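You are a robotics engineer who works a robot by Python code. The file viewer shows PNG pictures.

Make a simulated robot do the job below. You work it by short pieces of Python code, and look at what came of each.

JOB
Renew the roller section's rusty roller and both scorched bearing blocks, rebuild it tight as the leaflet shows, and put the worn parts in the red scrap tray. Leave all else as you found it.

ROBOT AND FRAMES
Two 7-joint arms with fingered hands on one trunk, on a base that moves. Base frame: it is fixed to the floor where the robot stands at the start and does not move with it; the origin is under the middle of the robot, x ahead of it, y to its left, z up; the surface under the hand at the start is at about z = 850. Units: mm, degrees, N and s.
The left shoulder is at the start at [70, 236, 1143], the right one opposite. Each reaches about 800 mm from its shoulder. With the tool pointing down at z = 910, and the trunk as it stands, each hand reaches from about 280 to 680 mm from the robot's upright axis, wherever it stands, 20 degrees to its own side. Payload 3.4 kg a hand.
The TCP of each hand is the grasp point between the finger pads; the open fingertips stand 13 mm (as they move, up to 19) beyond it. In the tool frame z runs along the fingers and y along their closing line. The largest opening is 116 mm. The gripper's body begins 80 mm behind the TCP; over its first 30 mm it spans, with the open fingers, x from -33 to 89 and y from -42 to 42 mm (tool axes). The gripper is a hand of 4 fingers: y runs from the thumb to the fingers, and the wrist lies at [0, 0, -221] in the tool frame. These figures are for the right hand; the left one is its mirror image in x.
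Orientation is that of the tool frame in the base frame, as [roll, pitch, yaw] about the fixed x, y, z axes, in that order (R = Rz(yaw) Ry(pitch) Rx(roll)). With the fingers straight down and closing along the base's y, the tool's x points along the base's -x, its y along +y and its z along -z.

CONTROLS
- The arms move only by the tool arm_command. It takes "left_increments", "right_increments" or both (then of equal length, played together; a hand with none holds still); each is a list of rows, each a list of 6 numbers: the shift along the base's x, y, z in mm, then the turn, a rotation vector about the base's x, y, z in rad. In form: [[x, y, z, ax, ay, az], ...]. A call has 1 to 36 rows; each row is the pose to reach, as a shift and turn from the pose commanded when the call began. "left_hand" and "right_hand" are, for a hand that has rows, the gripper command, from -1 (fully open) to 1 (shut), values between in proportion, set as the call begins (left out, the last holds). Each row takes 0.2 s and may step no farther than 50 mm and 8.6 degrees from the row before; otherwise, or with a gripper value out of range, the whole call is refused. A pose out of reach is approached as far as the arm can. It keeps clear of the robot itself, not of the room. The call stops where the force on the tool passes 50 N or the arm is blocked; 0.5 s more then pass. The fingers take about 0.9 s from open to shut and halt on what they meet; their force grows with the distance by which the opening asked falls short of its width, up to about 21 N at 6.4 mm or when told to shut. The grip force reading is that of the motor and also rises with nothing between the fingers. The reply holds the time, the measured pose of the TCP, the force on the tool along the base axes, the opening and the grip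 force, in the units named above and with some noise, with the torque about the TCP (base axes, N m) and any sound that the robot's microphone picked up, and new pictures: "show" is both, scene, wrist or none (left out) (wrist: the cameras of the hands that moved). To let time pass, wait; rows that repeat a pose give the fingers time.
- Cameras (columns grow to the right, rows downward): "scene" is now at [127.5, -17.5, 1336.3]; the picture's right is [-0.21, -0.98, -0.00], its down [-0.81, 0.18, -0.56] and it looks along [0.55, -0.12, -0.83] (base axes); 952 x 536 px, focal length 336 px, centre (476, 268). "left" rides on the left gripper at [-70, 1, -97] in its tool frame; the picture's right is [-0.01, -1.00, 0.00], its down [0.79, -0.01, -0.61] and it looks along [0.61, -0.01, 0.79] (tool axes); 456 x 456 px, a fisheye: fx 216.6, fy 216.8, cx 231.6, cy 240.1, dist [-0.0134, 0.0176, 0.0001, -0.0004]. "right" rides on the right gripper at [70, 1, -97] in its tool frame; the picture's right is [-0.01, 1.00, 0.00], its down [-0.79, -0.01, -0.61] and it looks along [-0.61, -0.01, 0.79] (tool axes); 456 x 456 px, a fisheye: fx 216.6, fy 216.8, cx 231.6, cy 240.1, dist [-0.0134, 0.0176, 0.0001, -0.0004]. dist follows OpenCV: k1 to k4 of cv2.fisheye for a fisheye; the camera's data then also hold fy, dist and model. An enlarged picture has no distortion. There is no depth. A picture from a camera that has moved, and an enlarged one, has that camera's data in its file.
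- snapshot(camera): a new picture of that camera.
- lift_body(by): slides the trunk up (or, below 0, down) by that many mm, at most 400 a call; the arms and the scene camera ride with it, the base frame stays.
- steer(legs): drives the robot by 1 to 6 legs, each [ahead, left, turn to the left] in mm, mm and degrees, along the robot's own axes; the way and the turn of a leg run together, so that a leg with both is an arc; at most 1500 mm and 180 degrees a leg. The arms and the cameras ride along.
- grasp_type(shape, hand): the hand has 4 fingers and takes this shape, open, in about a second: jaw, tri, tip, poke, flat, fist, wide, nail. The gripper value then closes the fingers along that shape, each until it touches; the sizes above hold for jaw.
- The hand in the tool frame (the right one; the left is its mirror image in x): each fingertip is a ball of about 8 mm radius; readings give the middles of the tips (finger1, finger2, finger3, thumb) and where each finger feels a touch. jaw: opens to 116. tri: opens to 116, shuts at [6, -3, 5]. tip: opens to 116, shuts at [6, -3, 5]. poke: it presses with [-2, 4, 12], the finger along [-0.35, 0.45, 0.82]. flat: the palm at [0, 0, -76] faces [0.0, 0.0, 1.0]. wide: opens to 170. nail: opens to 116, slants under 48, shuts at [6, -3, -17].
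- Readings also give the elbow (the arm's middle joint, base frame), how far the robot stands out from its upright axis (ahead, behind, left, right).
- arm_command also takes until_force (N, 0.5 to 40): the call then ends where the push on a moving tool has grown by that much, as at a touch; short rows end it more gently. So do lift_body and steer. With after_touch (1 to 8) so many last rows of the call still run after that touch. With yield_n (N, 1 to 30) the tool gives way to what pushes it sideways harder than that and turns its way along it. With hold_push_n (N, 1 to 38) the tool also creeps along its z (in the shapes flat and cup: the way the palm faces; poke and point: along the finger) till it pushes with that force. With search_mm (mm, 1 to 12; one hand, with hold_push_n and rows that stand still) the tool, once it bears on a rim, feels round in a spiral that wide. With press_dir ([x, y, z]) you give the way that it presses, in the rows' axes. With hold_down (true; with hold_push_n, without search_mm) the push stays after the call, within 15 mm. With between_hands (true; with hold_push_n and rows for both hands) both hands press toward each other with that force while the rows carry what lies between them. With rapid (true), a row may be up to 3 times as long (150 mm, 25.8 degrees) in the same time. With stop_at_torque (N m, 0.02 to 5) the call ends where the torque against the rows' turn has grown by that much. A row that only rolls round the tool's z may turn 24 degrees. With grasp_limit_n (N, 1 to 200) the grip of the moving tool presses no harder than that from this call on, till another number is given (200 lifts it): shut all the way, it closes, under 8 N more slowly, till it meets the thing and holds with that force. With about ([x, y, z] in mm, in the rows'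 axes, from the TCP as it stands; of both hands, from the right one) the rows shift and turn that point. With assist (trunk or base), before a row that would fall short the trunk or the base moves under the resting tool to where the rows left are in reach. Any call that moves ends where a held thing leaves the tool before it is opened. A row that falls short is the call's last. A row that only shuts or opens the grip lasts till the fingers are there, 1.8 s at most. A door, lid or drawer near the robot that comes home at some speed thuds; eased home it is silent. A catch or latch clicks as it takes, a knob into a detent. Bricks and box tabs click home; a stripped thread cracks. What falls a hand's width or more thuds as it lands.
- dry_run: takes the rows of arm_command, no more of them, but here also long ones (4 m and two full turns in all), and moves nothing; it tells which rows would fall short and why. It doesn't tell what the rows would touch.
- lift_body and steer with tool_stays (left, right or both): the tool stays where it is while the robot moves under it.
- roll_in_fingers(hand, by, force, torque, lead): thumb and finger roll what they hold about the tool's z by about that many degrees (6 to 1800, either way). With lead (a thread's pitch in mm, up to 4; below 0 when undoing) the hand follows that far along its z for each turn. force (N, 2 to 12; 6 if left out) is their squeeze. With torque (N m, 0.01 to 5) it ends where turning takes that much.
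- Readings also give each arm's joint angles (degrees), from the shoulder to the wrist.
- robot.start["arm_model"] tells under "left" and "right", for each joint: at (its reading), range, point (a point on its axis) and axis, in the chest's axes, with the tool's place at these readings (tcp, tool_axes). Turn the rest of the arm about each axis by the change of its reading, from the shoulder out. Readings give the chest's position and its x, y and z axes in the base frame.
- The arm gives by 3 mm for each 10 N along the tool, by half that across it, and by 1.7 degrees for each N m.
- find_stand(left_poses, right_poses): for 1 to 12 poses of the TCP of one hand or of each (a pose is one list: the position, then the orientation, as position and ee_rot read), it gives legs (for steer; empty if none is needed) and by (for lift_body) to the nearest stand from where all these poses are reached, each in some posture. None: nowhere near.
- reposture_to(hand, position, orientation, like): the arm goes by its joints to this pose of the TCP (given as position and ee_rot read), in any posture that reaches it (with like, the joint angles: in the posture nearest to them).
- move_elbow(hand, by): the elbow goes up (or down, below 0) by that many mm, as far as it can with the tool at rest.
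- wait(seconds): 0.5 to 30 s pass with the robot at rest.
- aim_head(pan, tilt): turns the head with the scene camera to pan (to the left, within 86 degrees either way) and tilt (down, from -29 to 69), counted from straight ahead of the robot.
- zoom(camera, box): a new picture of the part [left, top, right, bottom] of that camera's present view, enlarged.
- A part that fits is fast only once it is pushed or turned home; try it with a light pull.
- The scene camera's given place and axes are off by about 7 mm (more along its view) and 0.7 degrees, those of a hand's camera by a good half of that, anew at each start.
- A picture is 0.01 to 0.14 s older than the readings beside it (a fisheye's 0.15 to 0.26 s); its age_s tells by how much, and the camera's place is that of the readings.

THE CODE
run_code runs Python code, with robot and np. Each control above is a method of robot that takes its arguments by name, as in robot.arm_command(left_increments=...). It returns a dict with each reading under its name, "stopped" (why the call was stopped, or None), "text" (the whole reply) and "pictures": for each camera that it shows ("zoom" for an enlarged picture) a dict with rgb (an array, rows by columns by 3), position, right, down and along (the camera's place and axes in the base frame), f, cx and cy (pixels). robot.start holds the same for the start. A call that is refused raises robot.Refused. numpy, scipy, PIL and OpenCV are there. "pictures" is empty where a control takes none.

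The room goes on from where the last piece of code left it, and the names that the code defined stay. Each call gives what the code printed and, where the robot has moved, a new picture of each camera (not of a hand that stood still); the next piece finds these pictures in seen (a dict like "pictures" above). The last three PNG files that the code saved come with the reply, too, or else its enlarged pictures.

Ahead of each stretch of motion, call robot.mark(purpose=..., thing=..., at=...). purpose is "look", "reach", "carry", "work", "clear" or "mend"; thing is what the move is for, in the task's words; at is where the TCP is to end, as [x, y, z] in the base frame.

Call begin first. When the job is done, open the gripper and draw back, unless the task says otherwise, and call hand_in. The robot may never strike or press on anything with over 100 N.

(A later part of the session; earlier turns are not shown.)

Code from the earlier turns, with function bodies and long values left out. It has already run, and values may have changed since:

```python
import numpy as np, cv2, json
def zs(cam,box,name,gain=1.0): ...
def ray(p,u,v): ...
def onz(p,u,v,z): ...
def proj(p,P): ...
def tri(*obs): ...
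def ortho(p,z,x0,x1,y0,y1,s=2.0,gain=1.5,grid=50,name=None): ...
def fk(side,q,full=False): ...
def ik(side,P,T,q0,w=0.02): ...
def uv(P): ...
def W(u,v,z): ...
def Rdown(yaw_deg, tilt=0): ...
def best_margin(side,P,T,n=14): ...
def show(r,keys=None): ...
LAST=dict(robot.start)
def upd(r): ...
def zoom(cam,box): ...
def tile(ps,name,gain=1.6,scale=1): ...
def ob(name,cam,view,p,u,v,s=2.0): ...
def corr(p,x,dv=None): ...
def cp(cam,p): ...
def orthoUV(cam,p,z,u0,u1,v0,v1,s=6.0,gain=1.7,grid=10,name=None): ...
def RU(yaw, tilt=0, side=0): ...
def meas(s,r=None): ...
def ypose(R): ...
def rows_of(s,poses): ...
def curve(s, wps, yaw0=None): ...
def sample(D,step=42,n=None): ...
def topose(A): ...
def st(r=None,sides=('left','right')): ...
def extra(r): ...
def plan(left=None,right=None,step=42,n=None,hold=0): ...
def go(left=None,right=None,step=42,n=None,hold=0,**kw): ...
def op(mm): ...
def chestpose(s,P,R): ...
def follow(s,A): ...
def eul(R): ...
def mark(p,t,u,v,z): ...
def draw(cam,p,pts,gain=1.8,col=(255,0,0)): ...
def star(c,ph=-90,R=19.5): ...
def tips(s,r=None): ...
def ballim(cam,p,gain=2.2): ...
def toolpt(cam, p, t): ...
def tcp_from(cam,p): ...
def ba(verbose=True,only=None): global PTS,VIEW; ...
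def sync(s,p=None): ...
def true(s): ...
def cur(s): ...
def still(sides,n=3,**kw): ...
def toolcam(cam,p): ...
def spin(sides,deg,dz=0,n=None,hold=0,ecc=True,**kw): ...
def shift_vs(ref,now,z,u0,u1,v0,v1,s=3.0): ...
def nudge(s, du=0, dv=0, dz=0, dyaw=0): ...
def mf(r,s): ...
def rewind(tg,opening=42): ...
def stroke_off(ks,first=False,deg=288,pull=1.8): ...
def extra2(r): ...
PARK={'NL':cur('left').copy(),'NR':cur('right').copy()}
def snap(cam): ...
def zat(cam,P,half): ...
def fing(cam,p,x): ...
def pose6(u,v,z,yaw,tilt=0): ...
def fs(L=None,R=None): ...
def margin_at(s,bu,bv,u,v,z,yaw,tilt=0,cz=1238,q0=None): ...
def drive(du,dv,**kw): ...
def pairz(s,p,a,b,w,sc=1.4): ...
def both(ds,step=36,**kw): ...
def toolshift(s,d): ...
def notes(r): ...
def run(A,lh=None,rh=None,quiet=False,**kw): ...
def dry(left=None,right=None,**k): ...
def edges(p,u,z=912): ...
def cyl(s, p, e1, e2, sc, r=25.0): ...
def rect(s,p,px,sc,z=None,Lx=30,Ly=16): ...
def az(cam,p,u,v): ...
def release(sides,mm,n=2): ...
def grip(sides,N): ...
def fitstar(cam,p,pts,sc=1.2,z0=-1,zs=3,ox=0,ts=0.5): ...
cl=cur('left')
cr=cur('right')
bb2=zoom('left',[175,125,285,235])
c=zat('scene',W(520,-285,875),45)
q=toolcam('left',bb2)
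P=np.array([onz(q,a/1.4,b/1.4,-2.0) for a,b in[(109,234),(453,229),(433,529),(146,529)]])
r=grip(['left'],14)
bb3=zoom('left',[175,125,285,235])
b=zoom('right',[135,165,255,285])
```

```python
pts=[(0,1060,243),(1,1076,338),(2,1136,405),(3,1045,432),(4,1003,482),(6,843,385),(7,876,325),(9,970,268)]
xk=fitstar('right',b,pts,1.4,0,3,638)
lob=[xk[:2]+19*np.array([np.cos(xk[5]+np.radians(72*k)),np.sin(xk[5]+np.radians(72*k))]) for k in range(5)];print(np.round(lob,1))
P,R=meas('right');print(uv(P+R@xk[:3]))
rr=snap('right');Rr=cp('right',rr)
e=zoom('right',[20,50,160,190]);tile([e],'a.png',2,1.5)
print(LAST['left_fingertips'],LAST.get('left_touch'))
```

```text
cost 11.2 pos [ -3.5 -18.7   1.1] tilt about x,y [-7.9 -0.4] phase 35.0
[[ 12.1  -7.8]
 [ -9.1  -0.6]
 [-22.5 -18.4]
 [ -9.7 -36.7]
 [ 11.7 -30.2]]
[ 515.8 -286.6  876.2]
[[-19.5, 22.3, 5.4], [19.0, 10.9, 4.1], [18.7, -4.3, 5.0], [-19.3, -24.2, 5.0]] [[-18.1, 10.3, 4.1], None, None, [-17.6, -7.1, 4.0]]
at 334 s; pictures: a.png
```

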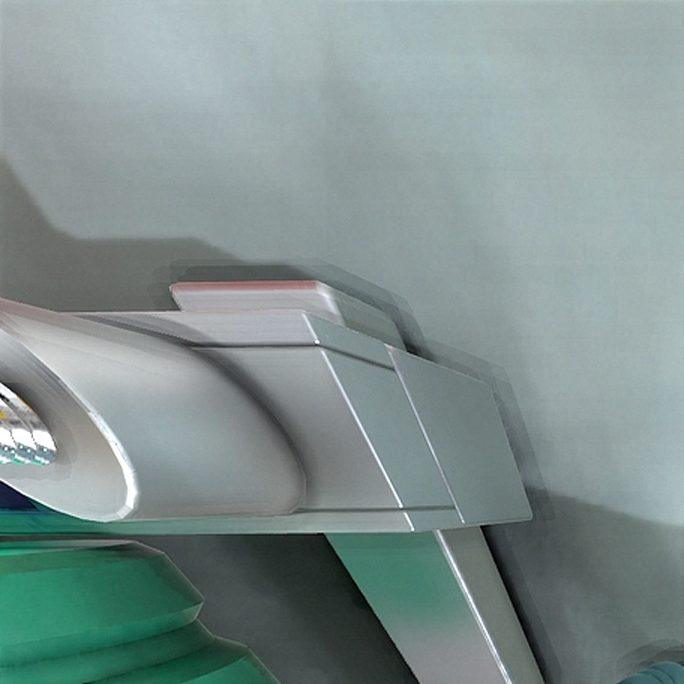

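```python
import inspect
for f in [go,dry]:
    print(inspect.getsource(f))
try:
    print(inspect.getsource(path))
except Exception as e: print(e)
st()
print(cur('left'),cur('right'))
print({k:v for k,v in LAST.items() if k not in('pictures','text')})
pL=snap('left');pR=snap('right');pS=snap('scene')
tile([pL,pR],'hands.png',1.5,1.6)
tile([pS],'scene.png',1.3,1.6)
```

```text
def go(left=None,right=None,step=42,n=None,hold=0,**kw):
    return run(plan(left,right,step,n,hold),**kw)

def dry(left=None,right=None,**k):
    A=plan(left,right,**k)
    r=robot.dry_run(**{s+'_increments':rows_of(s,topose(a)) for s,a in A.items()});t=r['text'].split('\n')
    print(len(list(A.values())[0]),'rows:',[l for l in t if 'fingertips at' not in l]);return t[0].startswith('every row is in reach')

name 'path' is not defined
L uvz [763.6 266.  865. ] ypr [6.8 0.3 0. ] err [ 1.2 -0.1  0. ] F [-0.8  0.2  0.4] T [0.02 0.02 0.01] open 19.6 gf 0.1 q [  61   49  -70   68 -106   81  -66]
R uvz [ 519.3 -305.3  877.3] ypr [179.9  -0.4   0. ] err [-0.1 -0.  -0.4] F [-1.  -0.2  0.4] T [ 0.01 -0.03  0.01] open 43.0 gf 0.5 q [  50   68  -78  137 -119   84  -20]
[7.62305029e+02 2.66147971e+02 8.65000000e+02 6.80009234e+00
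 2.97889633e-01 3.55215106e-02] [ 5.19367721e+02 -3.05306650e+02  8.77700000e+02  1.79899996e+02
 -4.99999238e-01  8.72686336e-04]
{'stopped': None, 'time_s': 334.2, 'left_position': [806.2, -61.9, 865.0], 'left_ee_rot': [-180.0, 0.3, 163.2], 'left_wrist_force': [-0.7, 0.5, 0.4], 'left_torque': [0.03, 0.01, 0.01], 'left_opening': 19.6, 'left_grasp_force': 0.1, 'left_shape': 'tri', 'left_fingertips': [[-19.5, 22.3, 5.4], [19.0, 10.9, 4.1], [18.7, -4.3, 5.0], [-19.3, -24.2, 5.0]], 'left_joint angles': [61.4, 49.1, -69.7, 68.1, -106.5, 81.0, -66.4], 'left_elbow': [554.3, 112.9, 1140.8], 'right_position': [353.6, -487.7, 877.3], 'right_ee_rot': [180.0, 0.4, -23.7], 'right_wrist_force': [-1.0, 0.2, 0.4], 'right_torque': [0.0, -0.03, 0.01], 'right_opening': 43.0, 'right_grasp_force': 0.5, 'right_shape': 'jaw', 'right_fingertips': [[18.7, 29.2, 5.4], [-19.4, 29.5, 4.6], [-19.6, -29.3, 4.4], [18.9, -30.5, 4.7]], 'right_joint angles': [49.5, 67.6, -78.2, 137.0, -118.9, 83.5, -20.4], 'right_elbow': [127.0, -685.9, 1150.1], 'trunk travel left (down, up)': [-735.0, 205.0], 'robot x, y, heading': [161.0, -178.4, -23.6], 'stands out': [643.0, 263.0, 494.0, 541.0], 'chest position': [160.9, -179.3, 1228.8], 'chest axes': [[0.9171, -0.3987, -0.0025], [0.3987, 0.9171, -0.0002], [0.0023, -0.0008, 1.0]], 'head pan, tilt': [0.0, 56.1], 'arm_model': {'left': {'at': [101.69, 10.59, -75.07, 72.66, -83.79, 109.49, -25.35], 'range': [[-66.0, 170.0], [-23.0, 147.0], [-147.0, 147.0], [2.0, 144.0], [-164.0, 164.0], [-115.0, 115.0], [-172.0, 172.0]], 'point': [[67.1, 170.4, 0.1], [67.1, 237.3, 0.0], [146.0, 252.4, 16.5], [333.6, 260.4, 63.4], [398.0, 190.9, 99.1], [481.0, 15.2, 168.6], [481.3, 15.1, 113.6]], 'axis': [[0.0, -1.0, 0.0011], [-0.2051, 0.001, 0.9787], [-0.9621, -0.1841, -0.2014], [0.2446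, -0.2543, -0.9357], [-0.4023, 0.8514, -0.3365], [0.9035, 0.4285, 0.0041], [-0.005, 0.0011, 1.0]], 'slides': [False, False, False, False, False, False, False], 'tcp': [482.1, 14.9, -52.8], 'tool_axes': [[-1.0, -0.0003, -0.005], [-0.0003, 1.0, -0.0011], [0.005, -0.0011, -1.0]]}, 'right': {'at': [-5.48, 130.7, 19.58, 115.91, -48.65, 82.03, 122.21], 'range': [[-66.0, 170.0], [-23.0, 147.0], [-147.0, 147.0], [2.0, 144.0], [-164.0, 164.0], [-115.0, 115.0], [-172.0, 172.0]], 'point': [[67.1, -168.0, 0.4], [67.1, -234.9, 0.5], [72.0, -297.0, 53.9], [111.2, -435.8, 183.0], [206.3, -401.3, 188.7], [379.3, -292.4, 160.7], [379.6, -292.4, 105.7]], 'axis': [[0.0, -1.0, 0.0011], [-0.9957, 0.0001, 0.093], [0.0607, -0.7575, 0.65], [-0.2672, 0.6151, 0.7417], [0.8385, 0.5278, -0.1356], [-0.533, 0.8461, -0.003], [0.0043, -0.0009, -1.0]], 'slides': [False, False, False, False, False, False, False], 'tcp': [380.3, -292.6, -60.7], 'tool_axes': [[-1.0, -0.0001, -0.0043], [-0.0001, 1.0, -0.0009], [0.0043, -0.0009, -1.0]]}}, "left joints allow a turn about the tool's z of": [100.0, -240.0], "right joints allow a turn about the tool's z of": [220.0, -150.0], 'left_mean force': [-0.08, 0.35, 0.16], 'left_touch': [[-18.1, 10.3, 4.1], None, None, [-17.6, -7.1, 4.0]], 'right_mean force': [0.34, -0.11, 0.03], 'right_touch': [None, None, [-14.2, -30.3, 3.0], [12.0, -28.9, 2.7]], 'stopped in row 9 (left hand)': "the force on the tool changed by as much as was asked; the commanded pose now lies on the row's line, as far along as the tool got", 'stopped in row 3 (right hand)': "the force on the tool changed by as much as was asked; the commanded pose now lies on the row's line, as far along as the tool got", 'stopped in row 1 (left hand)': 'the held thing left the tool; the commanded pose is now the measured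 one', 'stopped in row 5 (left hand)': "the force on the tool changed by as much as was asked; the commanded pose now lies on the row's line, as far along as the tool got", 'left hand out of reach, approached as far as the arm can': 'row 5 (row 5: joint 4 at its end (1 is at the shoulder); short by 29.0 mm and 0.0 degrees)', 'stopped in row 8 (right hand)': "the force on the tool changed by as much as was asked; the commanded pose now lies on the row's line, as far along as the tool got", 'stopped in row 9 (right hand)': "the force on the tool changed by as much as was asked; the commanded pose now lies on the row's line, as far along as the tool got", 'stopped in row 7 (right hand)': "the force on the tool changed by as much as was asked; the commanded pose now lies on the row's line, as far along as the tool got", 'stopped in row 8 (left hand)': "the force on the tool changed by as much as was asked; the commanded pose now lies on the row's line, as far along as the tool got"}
at 334 s; pictures: hands.png, scene.png
```

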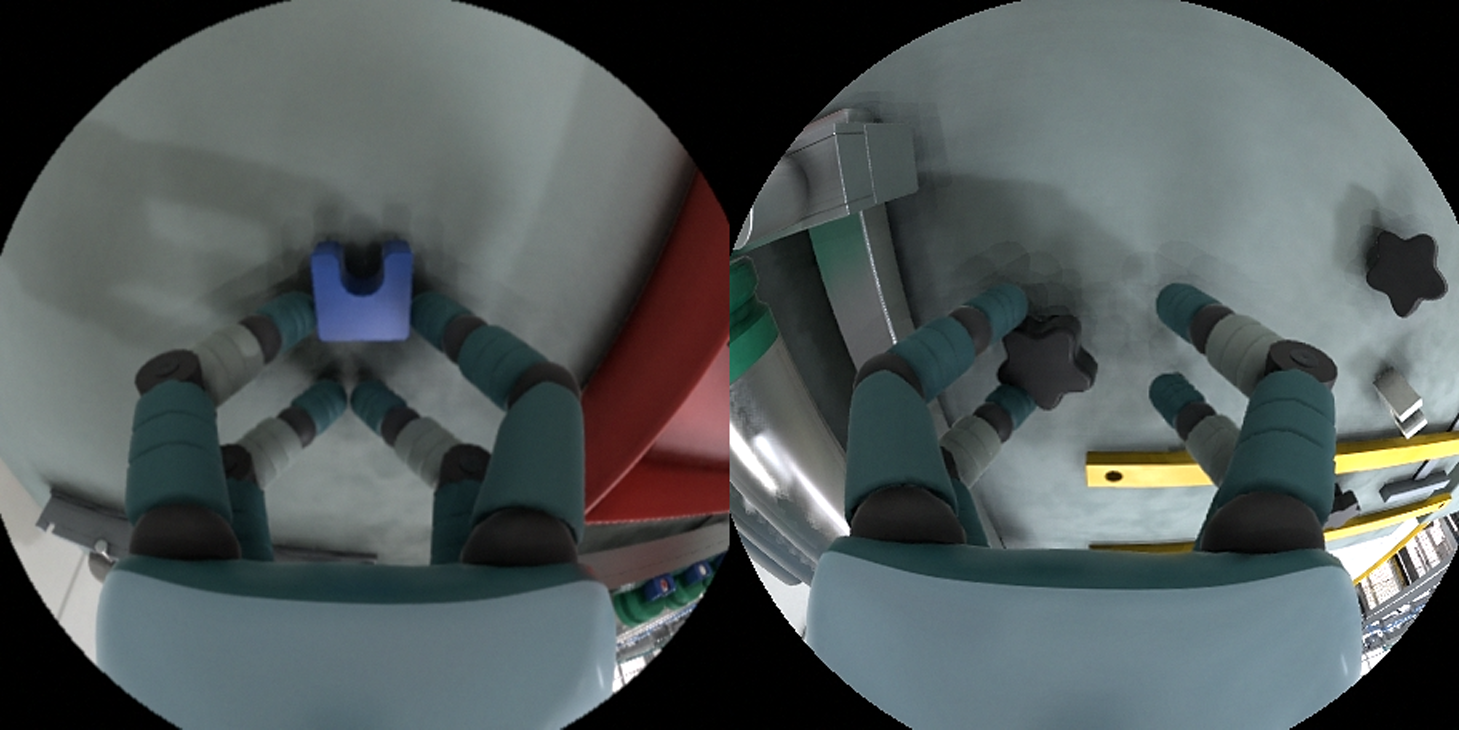

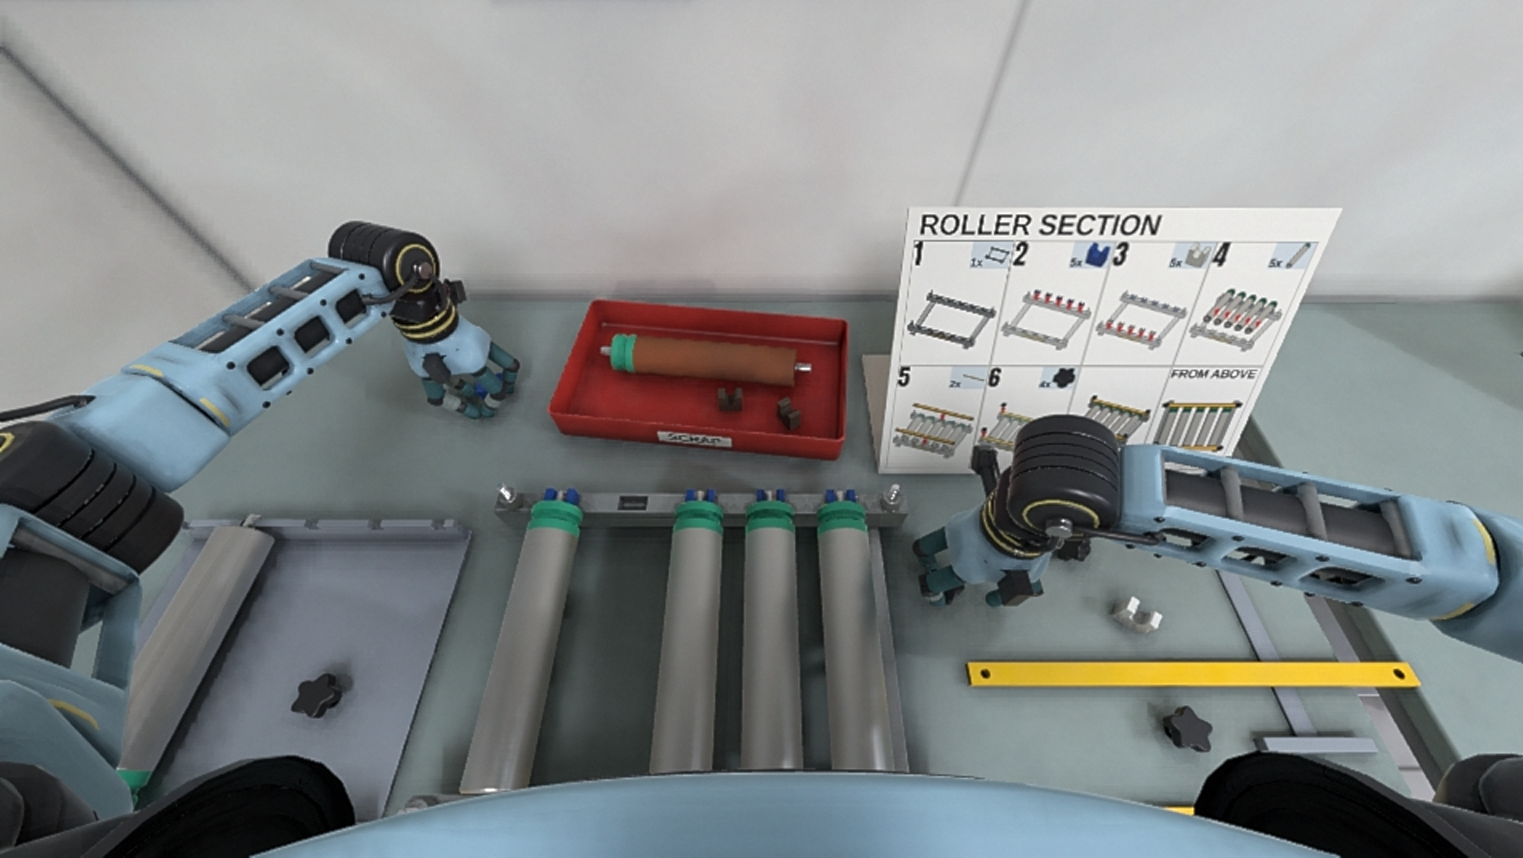

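```python
q=cp('scene',pS)
for px in [(880,473),(1230,462),(865,357),(1075,470)]:
    print(px,uv(onz(q,px[0]/1.6,px[1]/1.6,851)))
z1=zoom('right',[0,50,150,200]);z2=zoom('right',[140,150,260,270])
tile([z1,z2],'z.png',1.6,1.2)
orthoUV('right',pR,851,470,720,-480,-200,s=3,grid=20,name='o.png');
```

```text
(880, 473) [ 659.4 -241.6  851. ]
(1230, 462) [ 674.5 -680.4  851. ]
(865, 357) [ 847.7 -243.7  851. ]
(1075, 470) [ 663.3 -483.1  851. ]
at 334 s; pictures: z.png, o.png
```

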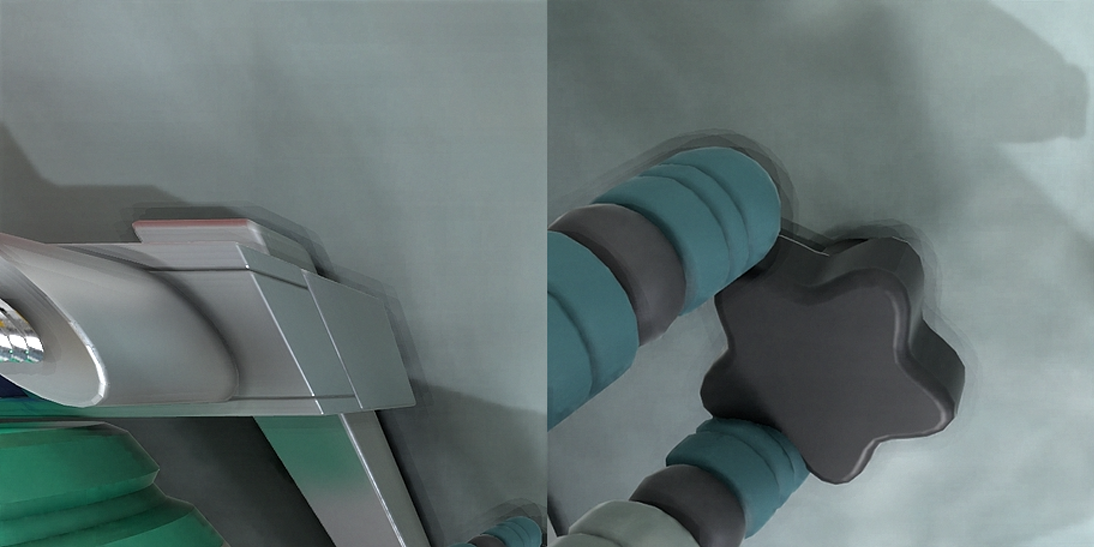

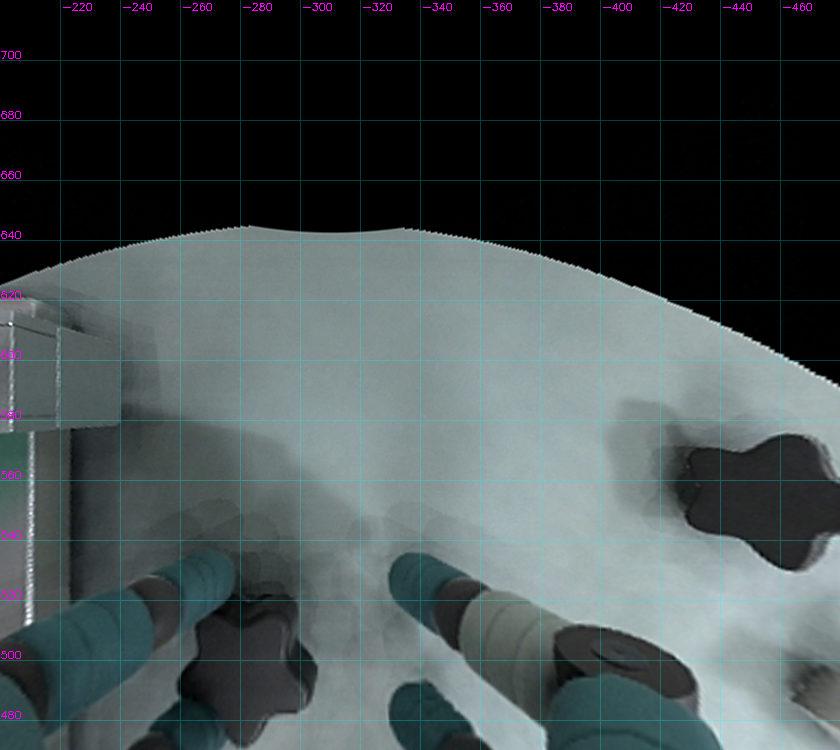

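```python
q=cp('scene',pS)
for z in range(1000,1160,20):
    a=uv(onz(q,908/1.6,208/1.6,z));b=uv(onz(q,1341/1.6,208/1.6,z));print(z,a,b,np.linalg.norm(a-b).round())
zz=zoom('scene',[520,110,860,310]);tile([zz],'z.png',1.2,1.3)
```

```text
1000 [ 977.8 -290.9 1000. ] [ 977.9 -867.7 1000. ] 577.0
1020 [ 948.1 -281.7 1020. ] [ 948.2 -831.8 1020. ] 550.0
1040 [ 918.4 -272.6 1040. ] [ 918.5 -795.8 1040. ] 523.0
1060 [ 888.7 -263.5 1060. ] [ 888.8 -759.9 1060. ] 496.0
1080 [ 859.  -254.3 1080. ] [ 859.1 -724.  1080. ] 470.0
1100 [ 829.4 -245.2 1100. ] [ 829.4 -688.  1100. ] 443.0
1120 [ 799.7 -236.  1120. ] [ 799.7 -652.1 1120. ] 416.0
1140 [ 770.  -226.9 1140. ] [ 770.1 -616.1 1140. ] 389.0
at 334 s; pictures: z.png
```

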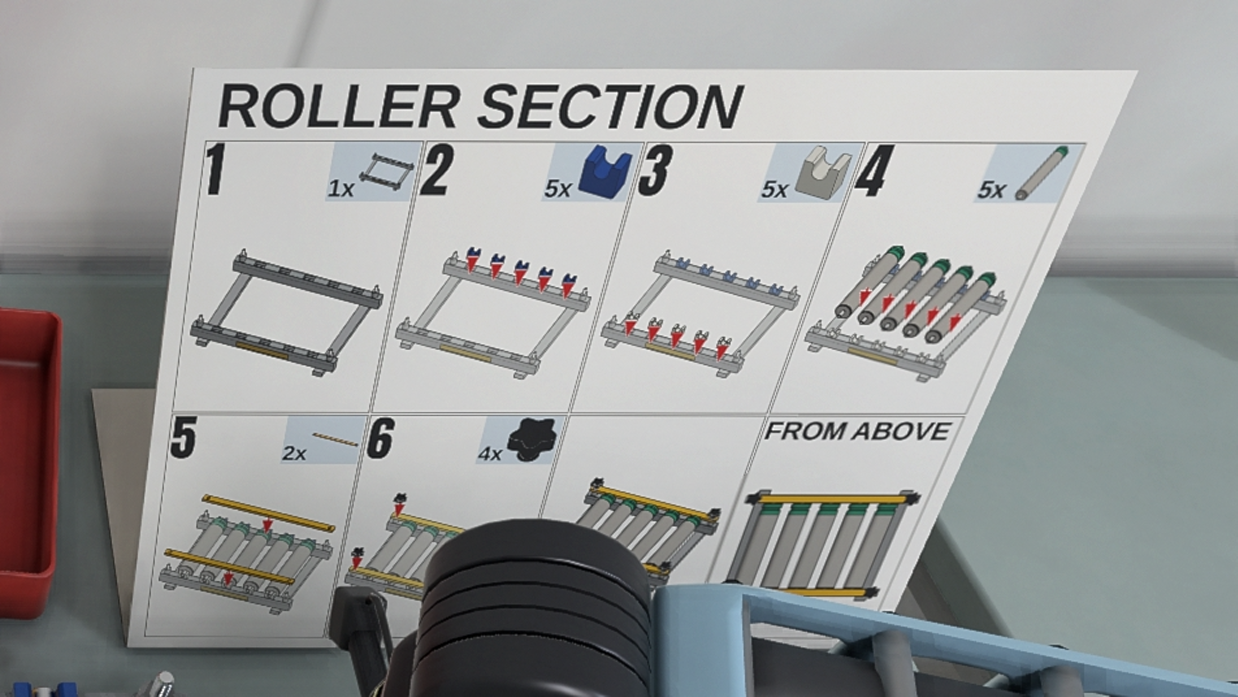

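```python
wp=[(556,-299,878.7,225,0,0),(598,-279,878.7,270,0,0)]
if dry(right=wp,step=20):
    mark('mend','FL star knob',598,-279,878.7)
    r=go(right=wp,step=20,hold=1)
    print(r['left_grasp_force'],r['left_fingertips'],r['left_touch'])
    pR=snap('right');z2=zoom('right',[150,110,310,270])
    tile([pR,z2],'z.png',1.6,1.5)
```

```text
12 rows: ['every row is in reach']
   right_touch [None, None, [-13.5, -22.6, 5.0], [13.6, -22.0, 4.0]]
R uvz [ 596.8 -278.6  877.3] ypr [-90.1  -0.1  -0.2] err [-1.2  0.4 -1.4] F [-0.7  0.3 -0.2] T [ 0.03 -0.01 -0.01] open 29.0 gf 0.6 q [  60   54  -82  120 -113   85 -114]
14.3 [[-19.2, 19.5, 4.4], [18.2, 5.3, 2.9], [19.5, -3.5, 3.4], [-19.2, -21.6, 4.5]] [[-18.4, 14.2, 4.1], None, None, [-19.5, -15.4, 4.2]]
at 337 s; pictures: scene, right, z.png
```

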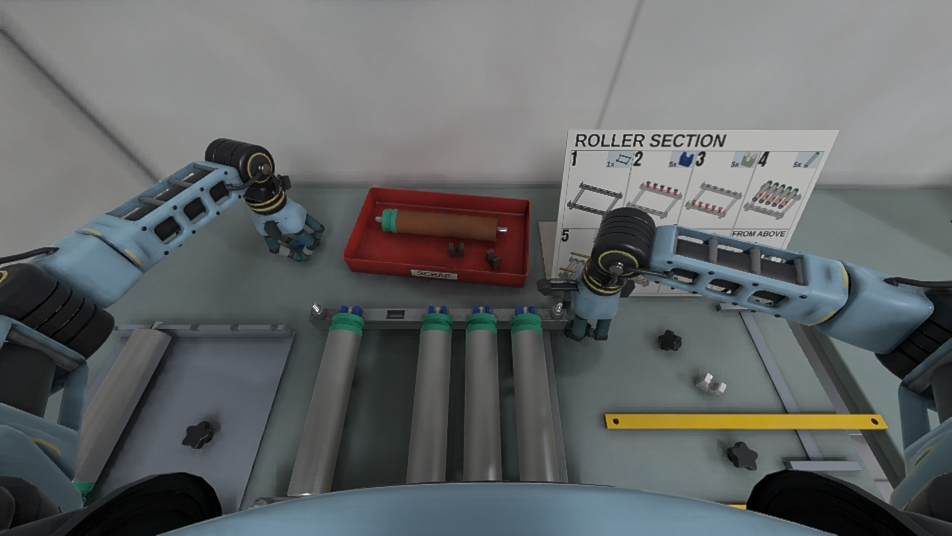

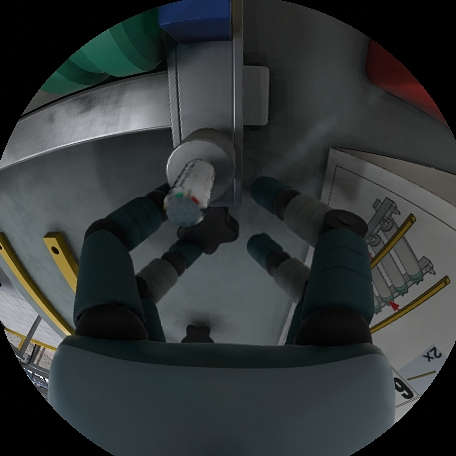

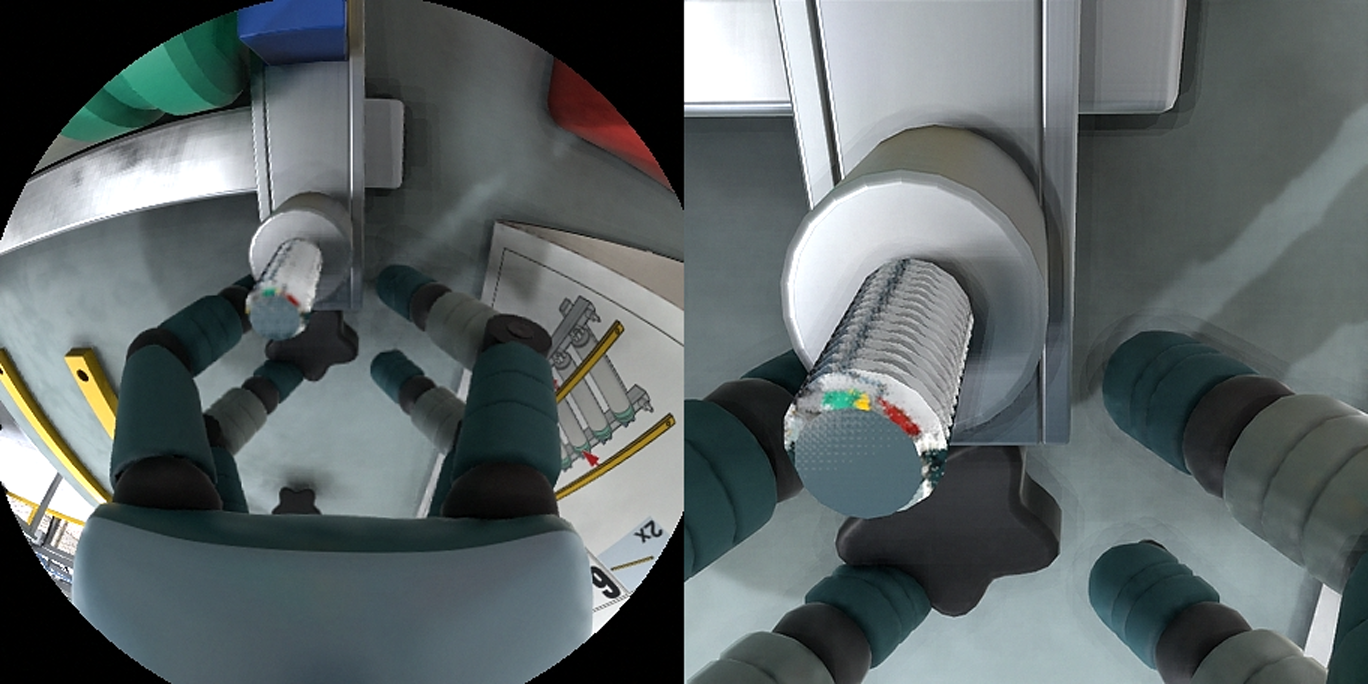

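```python
q=toolcam('right',pR)
for px in [(362,308),(364,150),(259,220),(253,100),(340,309)]:
    print(px,onz(q,px[0]/1.5,px[1]/1.5,-28.4).round(1))
print(LAST['right_fingertips'])
q=toolcam('right',z2)
for px in [(962,613),(1058,540),(837,545),(1022,540),(1000,577)]:
    print(px,onz(q,(px[0]-684)/1.5,px[1]/1.5,0.5).round(1))
```

```text
(362, 308) [ 27.9   5.8 -28.4]
(364, 150) [ 64.8   6.  -28.4]
(259, 220) [ 50.5 -16.7 -28.4]
(253, 100) [ 77.1 -16.  -28.4]
(340, 309) [ 27.6   0.5 -28.4]
[[19.5, 20.2, 5.0], [-19.7, 20.1, 4.1], [-19.0, -23.2, 5.7], [19.0, -23.9, 3.1]]
(962, 613) [-20.1 -10.3   0.5]
(1058, 540) [-5.   5.8  0.5]
(837, 545) [ -5.7 -29.2   0.5]
(1022, 540) [-5.   0.2  0.5]
(1000, 577) [-12.4  -3.6   0.5]
at 337 s; pictures: none, as the robot has not moved
```

```python
c=cur('right')
mark('mend','FL star knob',598,-260,878.7)
A=np.array([c+[0,d,0,0,0,0] for d in [0,0,2,5,8,11,13,15,17,19,19]])
r=run({'right':A},rh=op(44),until_force=16)
print(r['right_fingertips'])
pR=snap('right');z2=zoom('right',[165,165,285,285])
tile([pR,z2],'z.png',1.6,1.5)
```

```text
right_touch [None, None, [-14.6, -23.8, 8.0], [15.6, -19.4, 4.2]]
R uvz [ 596.7 -263.5  878.4] ypr [-90.1  -0.2  -0.2] err [-1.3 -3.5 -0.3] F [-2.1 -4.1  0.6] T [-0.03  0.03  0.15] open 29.5 gf 0.2 q [  60   51  -82  119 -114   86 -112]
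[[19.5, 20.2, 5.0], [-19.7, 20.1, 4.1], [-19.5, -23.7, 5.3], [19.0, -23.9, 3.1]]
at 340 s; pictures: scene, right, z.png
```

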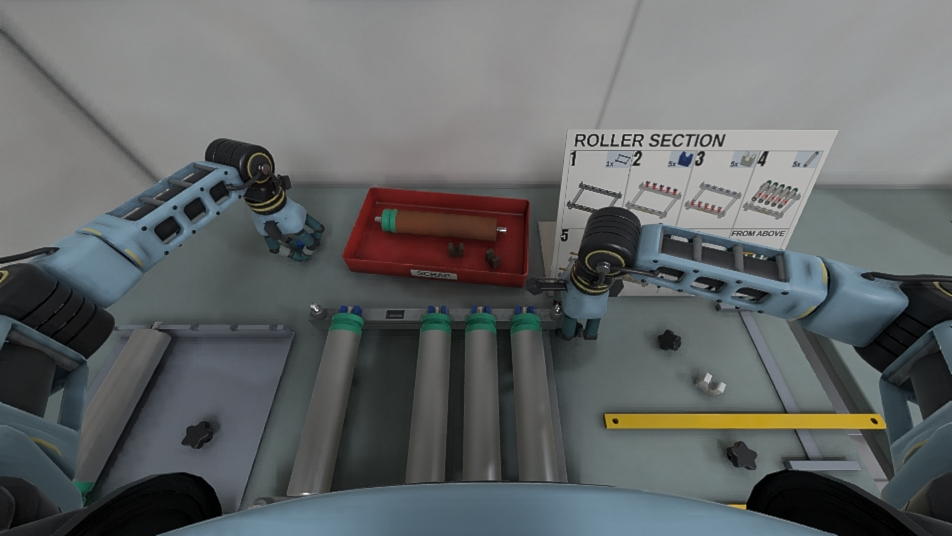

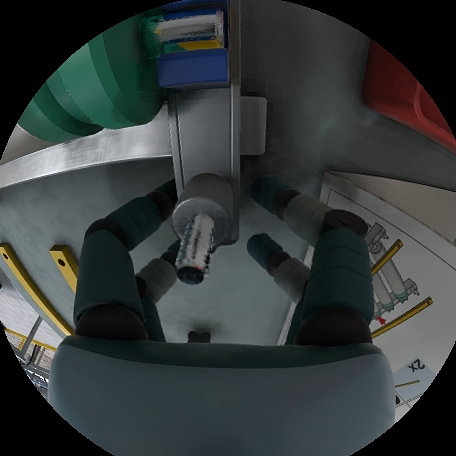

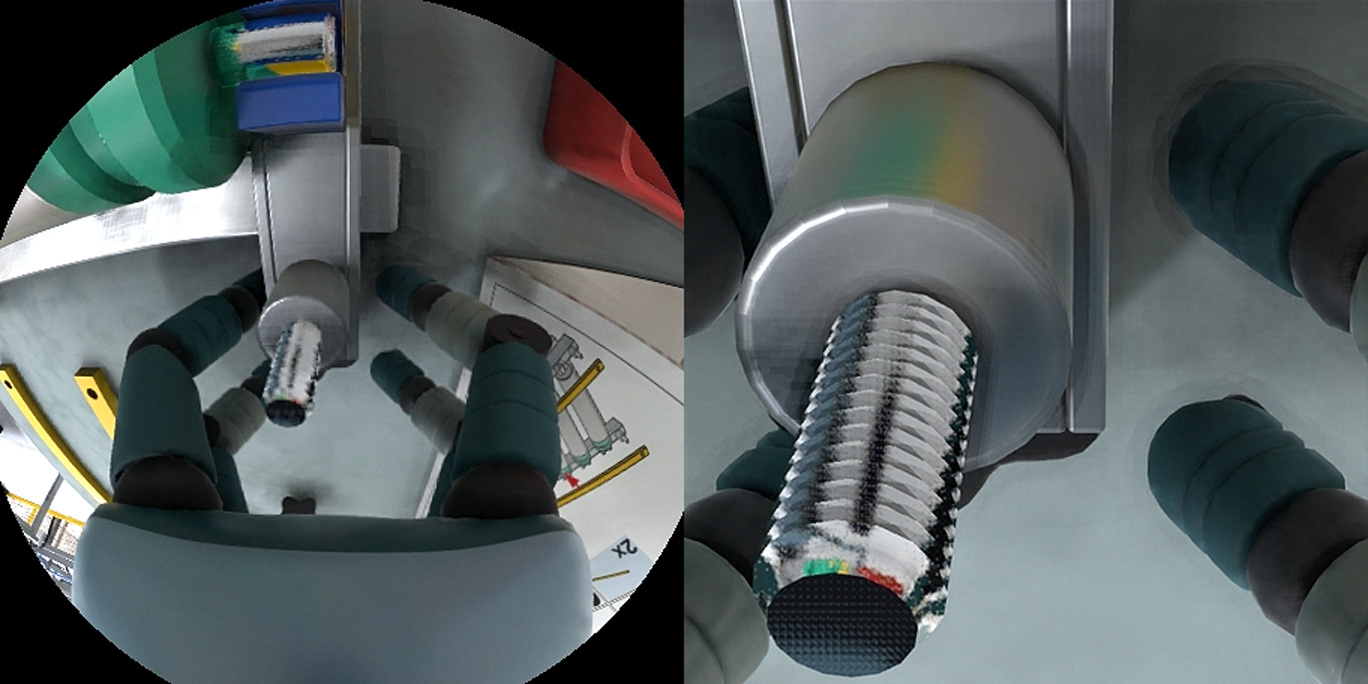

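```python
print(r['text'])
```

```text
time_s: 339.7
left_position: [804.4, -62.5, 865.4]
left_ee_rot: [-180.0, 0.3, 163.2]
left_wrist_force: [0.7, 0.2, 0.5]
left_torque: [0.0, -0.02, -0.01]
left_opening: 16.7
left_grasp_force: 14.2
left_shape: tri
left_fingertips: [[-19.2, 19.5, 4.4], [18.2, 5.3, 2.9], [19.5, -3.5, 3.4], [-19.2, -21.6, 4.5]]
left_touch: [[-19.0, 14.2, 3.3], -, -, [-18.8, -16.5, 3.3]]
left_joint angles: [61.4, 49.1, -69.7, 68.1, -106.5, 81.0, -66.4]
left_elbow: [555.9, 111.3, 1142.6]
right_position: [441.3, -480.4, 878.4]
right_ee_rot: [-179.8, 0.2, 66.3]
right_wrist_force: [-3.6, -2.9, 0.6]
right_torque: [-0.01, 0.04, 0.15]
right_opening: 29.5
right_grasp_force: 0.2
right_shape: jaw
right_fingertips: [[19.5, 20.2, 5.0], [-19.7, 20.1, 4.1], [-19.5, -23.7, 5.3], [19.0, -23.9, 3.1]]
right_touch: [-, -, [-14.6, -23.8, 8.0], [15.6, -19.4, 4.2]]
right_joint angles: [60.5, 51.1, -82.2, 119.1, -113.5, 85.8, -112.2]
right_elbow: [206.4, -671.1, 1137.2]
right joints allow a turn about the tool's z of: [310.0, -60.0]
trunk travel left (down, up): [-735.0, 205.0]
robot x, y, heading: [161.0, -178.4, -23.6]
stands out: [643.0, 263.0, 493.0, 496.0]
chest position: [160.0, -178.8, 1228.7]
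chest axes: [[0.917, -0.399, -0.0024], [0.399, 0.917, 0.0007], [0.0019, -0.0016, 1.0]]
head pan, tilt: [0.0, 56.1]
at 340 s; pictures: none, as the robot has not moved
```

```python
c=cur('right')
A=np.array([c+[0,d,0,0,0,0] for d in [1,2,2,2]])
r=run({'right':A},rh=op(56))
print(r['right_fingertips'])
zs=zat('scene',W(585,-262,877),22)
pR=snap('right')
tile([zs],'z.png',1.6,1.0)
```

```text
right_mean force [-0.4 -0.3  0.5]
R uvz [ 597.4 -256.9  878.4] ypr [-90.2  -0.1  -0.2] err [-0.6  1.1 -0.3] F [-0.4 -0.4 -0.5] T [ 0.02  0.04 -0.05] open 55.4 gf 0.0 q [  60   51  -82  119 -114   86 -112]
[[18.4, 36.4, 4.7], [-18.6, 36.4, 5.2], [-18.6, -36.7, 4.7], [19.6, -34.6, 4.3]]
at 342 s; pictures: scene, right, z.png
```

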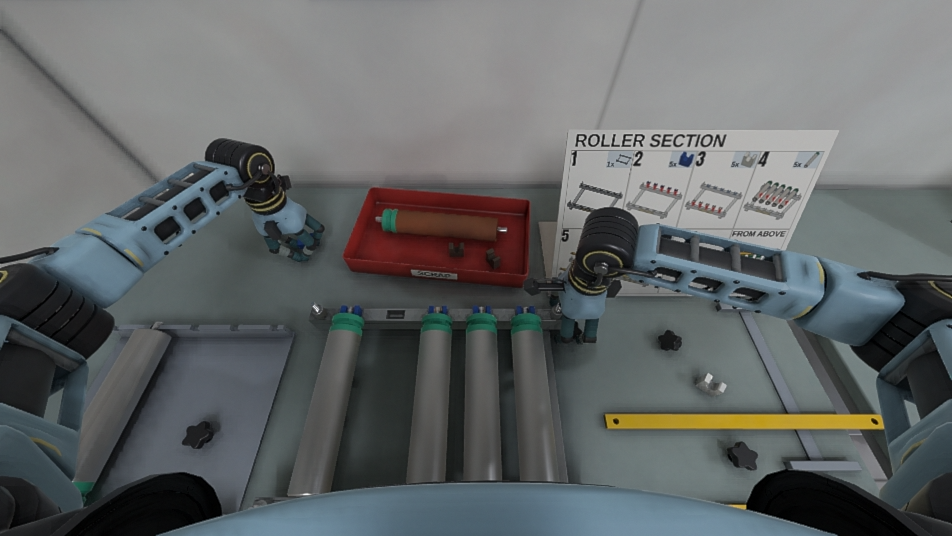

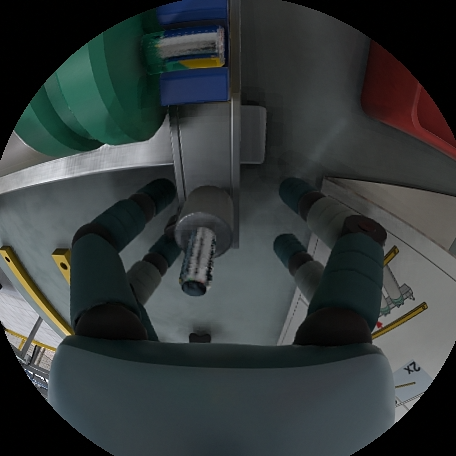

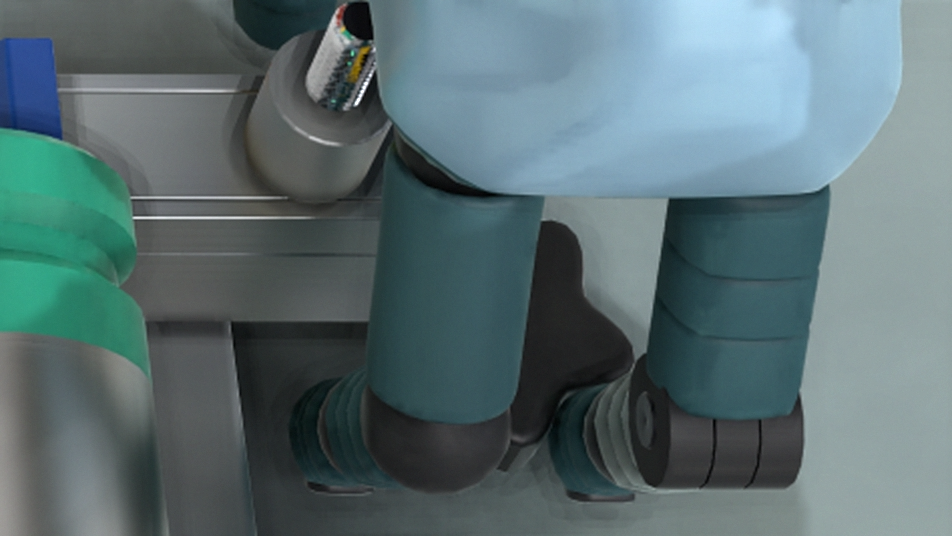

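```python
q=cp('scene',zs)
P=np.array([uv(onz(q,a,b,877)) for a,b in [(565,222),(633,355),(527,440),(588,297),(563,390)]]);print(P)
# circle through the three lobe tips
A_=np.c_[2*P[:3,:2],np.ones(3)];s_=np.linalg.solve(A_,(P[:3,:2]**2).sum(1));print(s_[:2],np.sqrt(s_[2]+s_[0]**2+s_[1]**2))
print('tips',uv(onz(q,600,455,873.4)),uv(onz(q,335,440,873.4)))
```

```text
[[ 593.1 -276.4  877. ]
 [ 572.  -282.8  877. ]
 [ 559.  -265.2  877. ]
 [ 581.1 -277.8  877. ]
 [ 566.6 -271.7  877. ]]
[ 578.04158747 -264.73632744] 19.047231966677913
tips [ 558.1 -276.5  873.4] [ 560.5 -238.4  873.4]
at 342 s; pictures: none, as the robot has not moved
```

```python
nudge('right',0,1.1,0)
mark('mend','FL star knob',578.2,-283.5,878.5)
c=cur('right')
A=np.array([[u_,v_,878.5,270,0,0] for u_,v_ in [(590,-257),(584,-261),(583,-270),(581,-280),(578.5,-284),(578.5,-284)]])
r=run({'right':A},rh=op(56))
pR=snap('right');z2=zoom('right',[165,140,305,280])
tile([pR,z2],'z.png',1.6,1.5)
```

```text
R uvz [ 578.6 -285.3  876.6] ypr [-90.2  -0.1  -0.1] err [ 0.1 -1.3 -1.9] F [-0.  -1.2 -0.2] T [-0.01 -0.04 -0.02] open 55.4 gf 0.0 q [  59   58  -82  124 -114   84 -113]
at 343 s; pictures: scene, right, z.png
```

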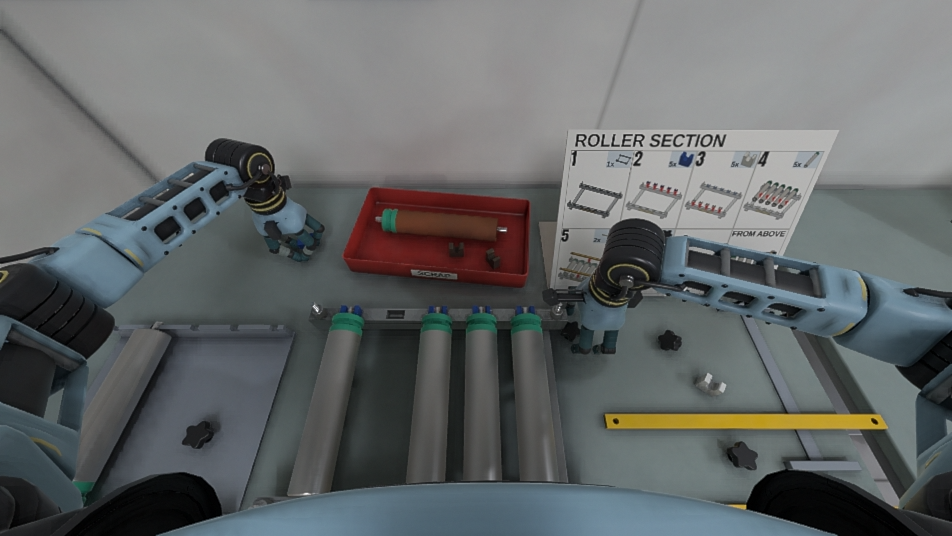

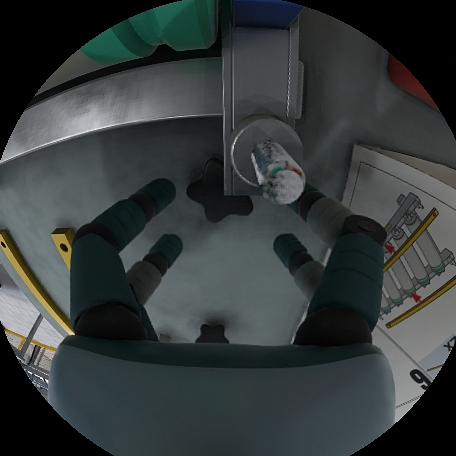

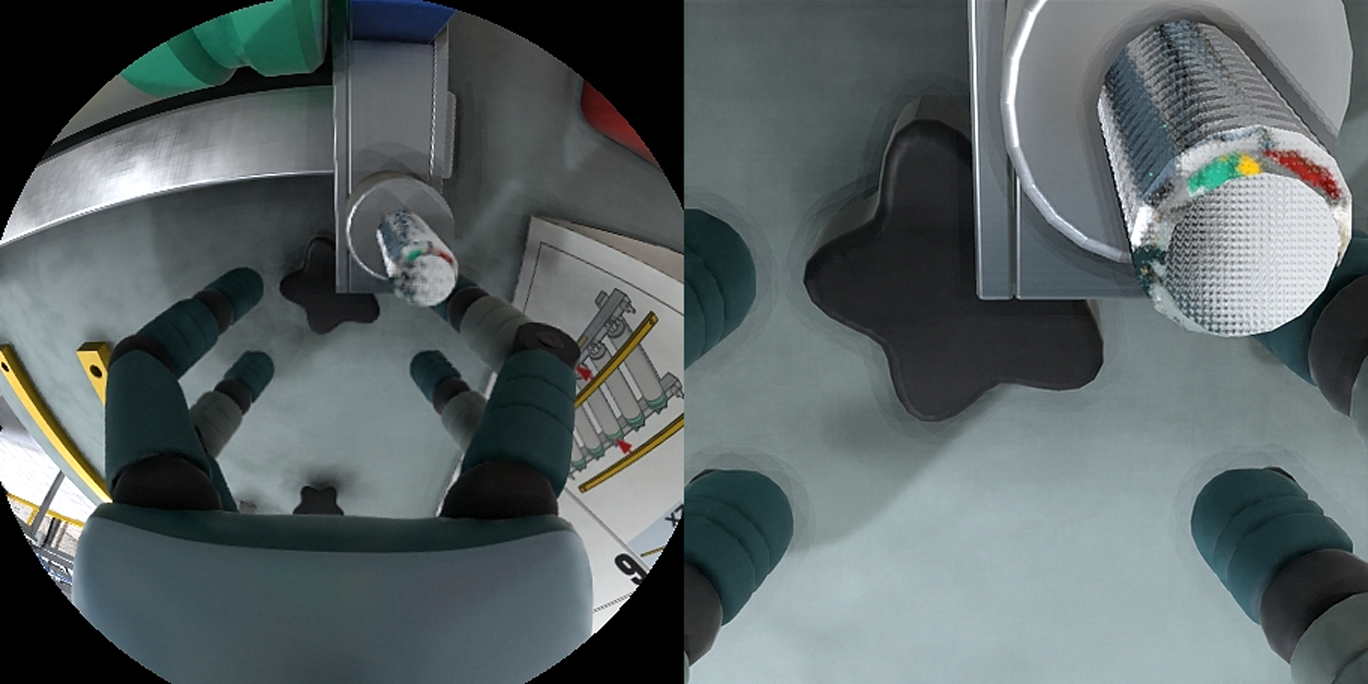

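```python
q=toolcam('right',z2)
P=np.array([onz(q,(a-684)/1.5,b/1.5,0.5) for a,b in [(805,277),(928,421),(1097,378),(915,120)]]);print(P.round(1))
A_=np.c_[2*P[:,:2],np.ones(4)];s_=np.linalg.lstsq(A_,(P[:,:2]**2).sum(1),rcond=None)[0];print(s_[:2],np.sqrt(s_[2]+s_[0]**2+s_[1]**2))
print(onz(q,(980-684)/1.5,299/1.5,-28.4))
```

```text
[[ 21.  -20.5   0.5]
 [  1.9  -7.9   0.5]
 [  7.8  12.8   0.5]
 [ 37.8  -7.    0.5]]
[19.72908042 -1.73650548] 18.809606114029023
[ 31.90756508   0.12932672 -28.4       ]
at 343 s; pictures: none, as the robot has not moved
```

```python
r=still(['right'],3,rh=1,grasp_limit_n=8,quiet=True)
print(r['right_grasp_force'],r['right_fingertips'],r['right_touch'] if 'right_touch' in r else None)
if r['right_grasp_force']<4:
    r=still(['right'],5,quiet=True);print(r['right_grasp_force'],r['right_fingertips'],r.get('right_touch'))
st(r,['right'])
```

```text
3.4 [[18.9, 20.2, 3.9], [-19.6, 6.0, 4.5], [-18.7, -7.7, 4.8], [19.2, -28.0, 4.8]] [[16.9, 13.7, 5.4], None, None, [18.5, -21.0, 4.2]]
7.8 [[19.0, 18.0, 4.3], [-18.5, 6.0, 3.8], [-19.5, -6.0, 3.8], [18.8, -27.1, 4.3]] [[17.8, 12.4, 4.0], None, None, [19.1, -20.5, 4.4]]
R uvz [ 578.6 -285.3  876.6] ypr [-90.2  -0.1  -0.2] err [ 0.1 -1.3 -1.9] F [ 0.3 -0.3 -0.6] T [-0.02 -0.03  0.01] open 22.6 gf 7.8 q [  59   58  -82  124 -114   84 -113]
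at 347 s; pictures: scene, right
```

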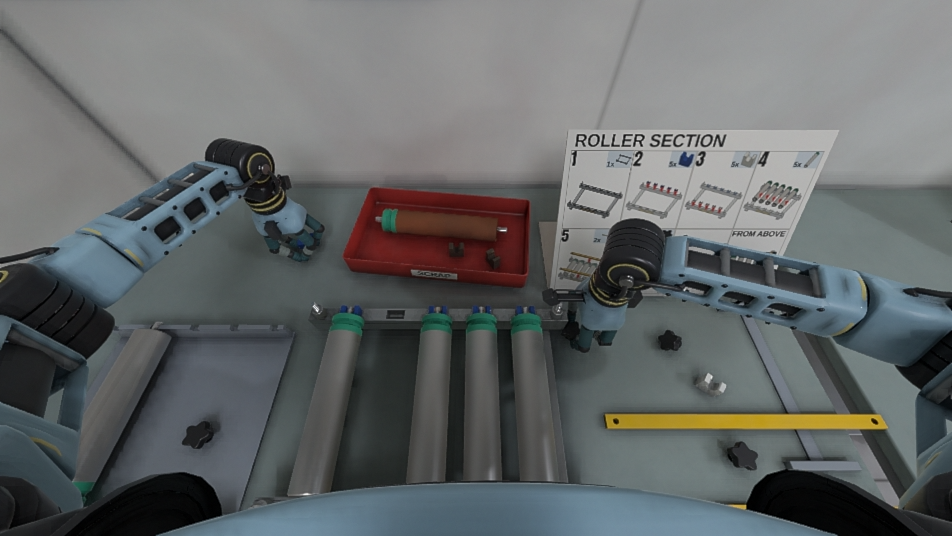

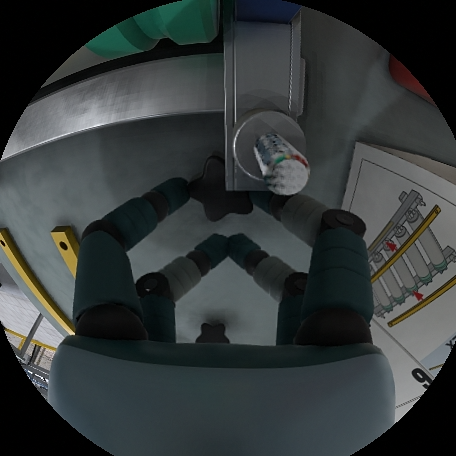

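```python
mark('carry','FL star knob',522,-324,878)
r=go(right=[(575,-297,883,270,0,0),(535,-320,883,270,0,0),(522,-324,878,270,0,0)],step=20,hold=1)
pR=snap('right');z2=zoom('right',[165,140,305,280])
tile([pR,z2],'z.png',1.6,1.5)
```

```text
right_touch [[17.8, 12.6, 4.0], None, None, [18.7, -20.9, 3.7]]
R uvz [ 522.5 -325.5  878.2] ypr [-90.2  -0.1  -0.1] err [ 0.5 -1.5  0.2] F [0.4 0.5 0. ] T [-0.01 -0.04  0.01] open 22.6 gf 7.5 q [  55   72  -84  137 -117   80 -113]
at 349 s; pictures: scene, right, z.png
```

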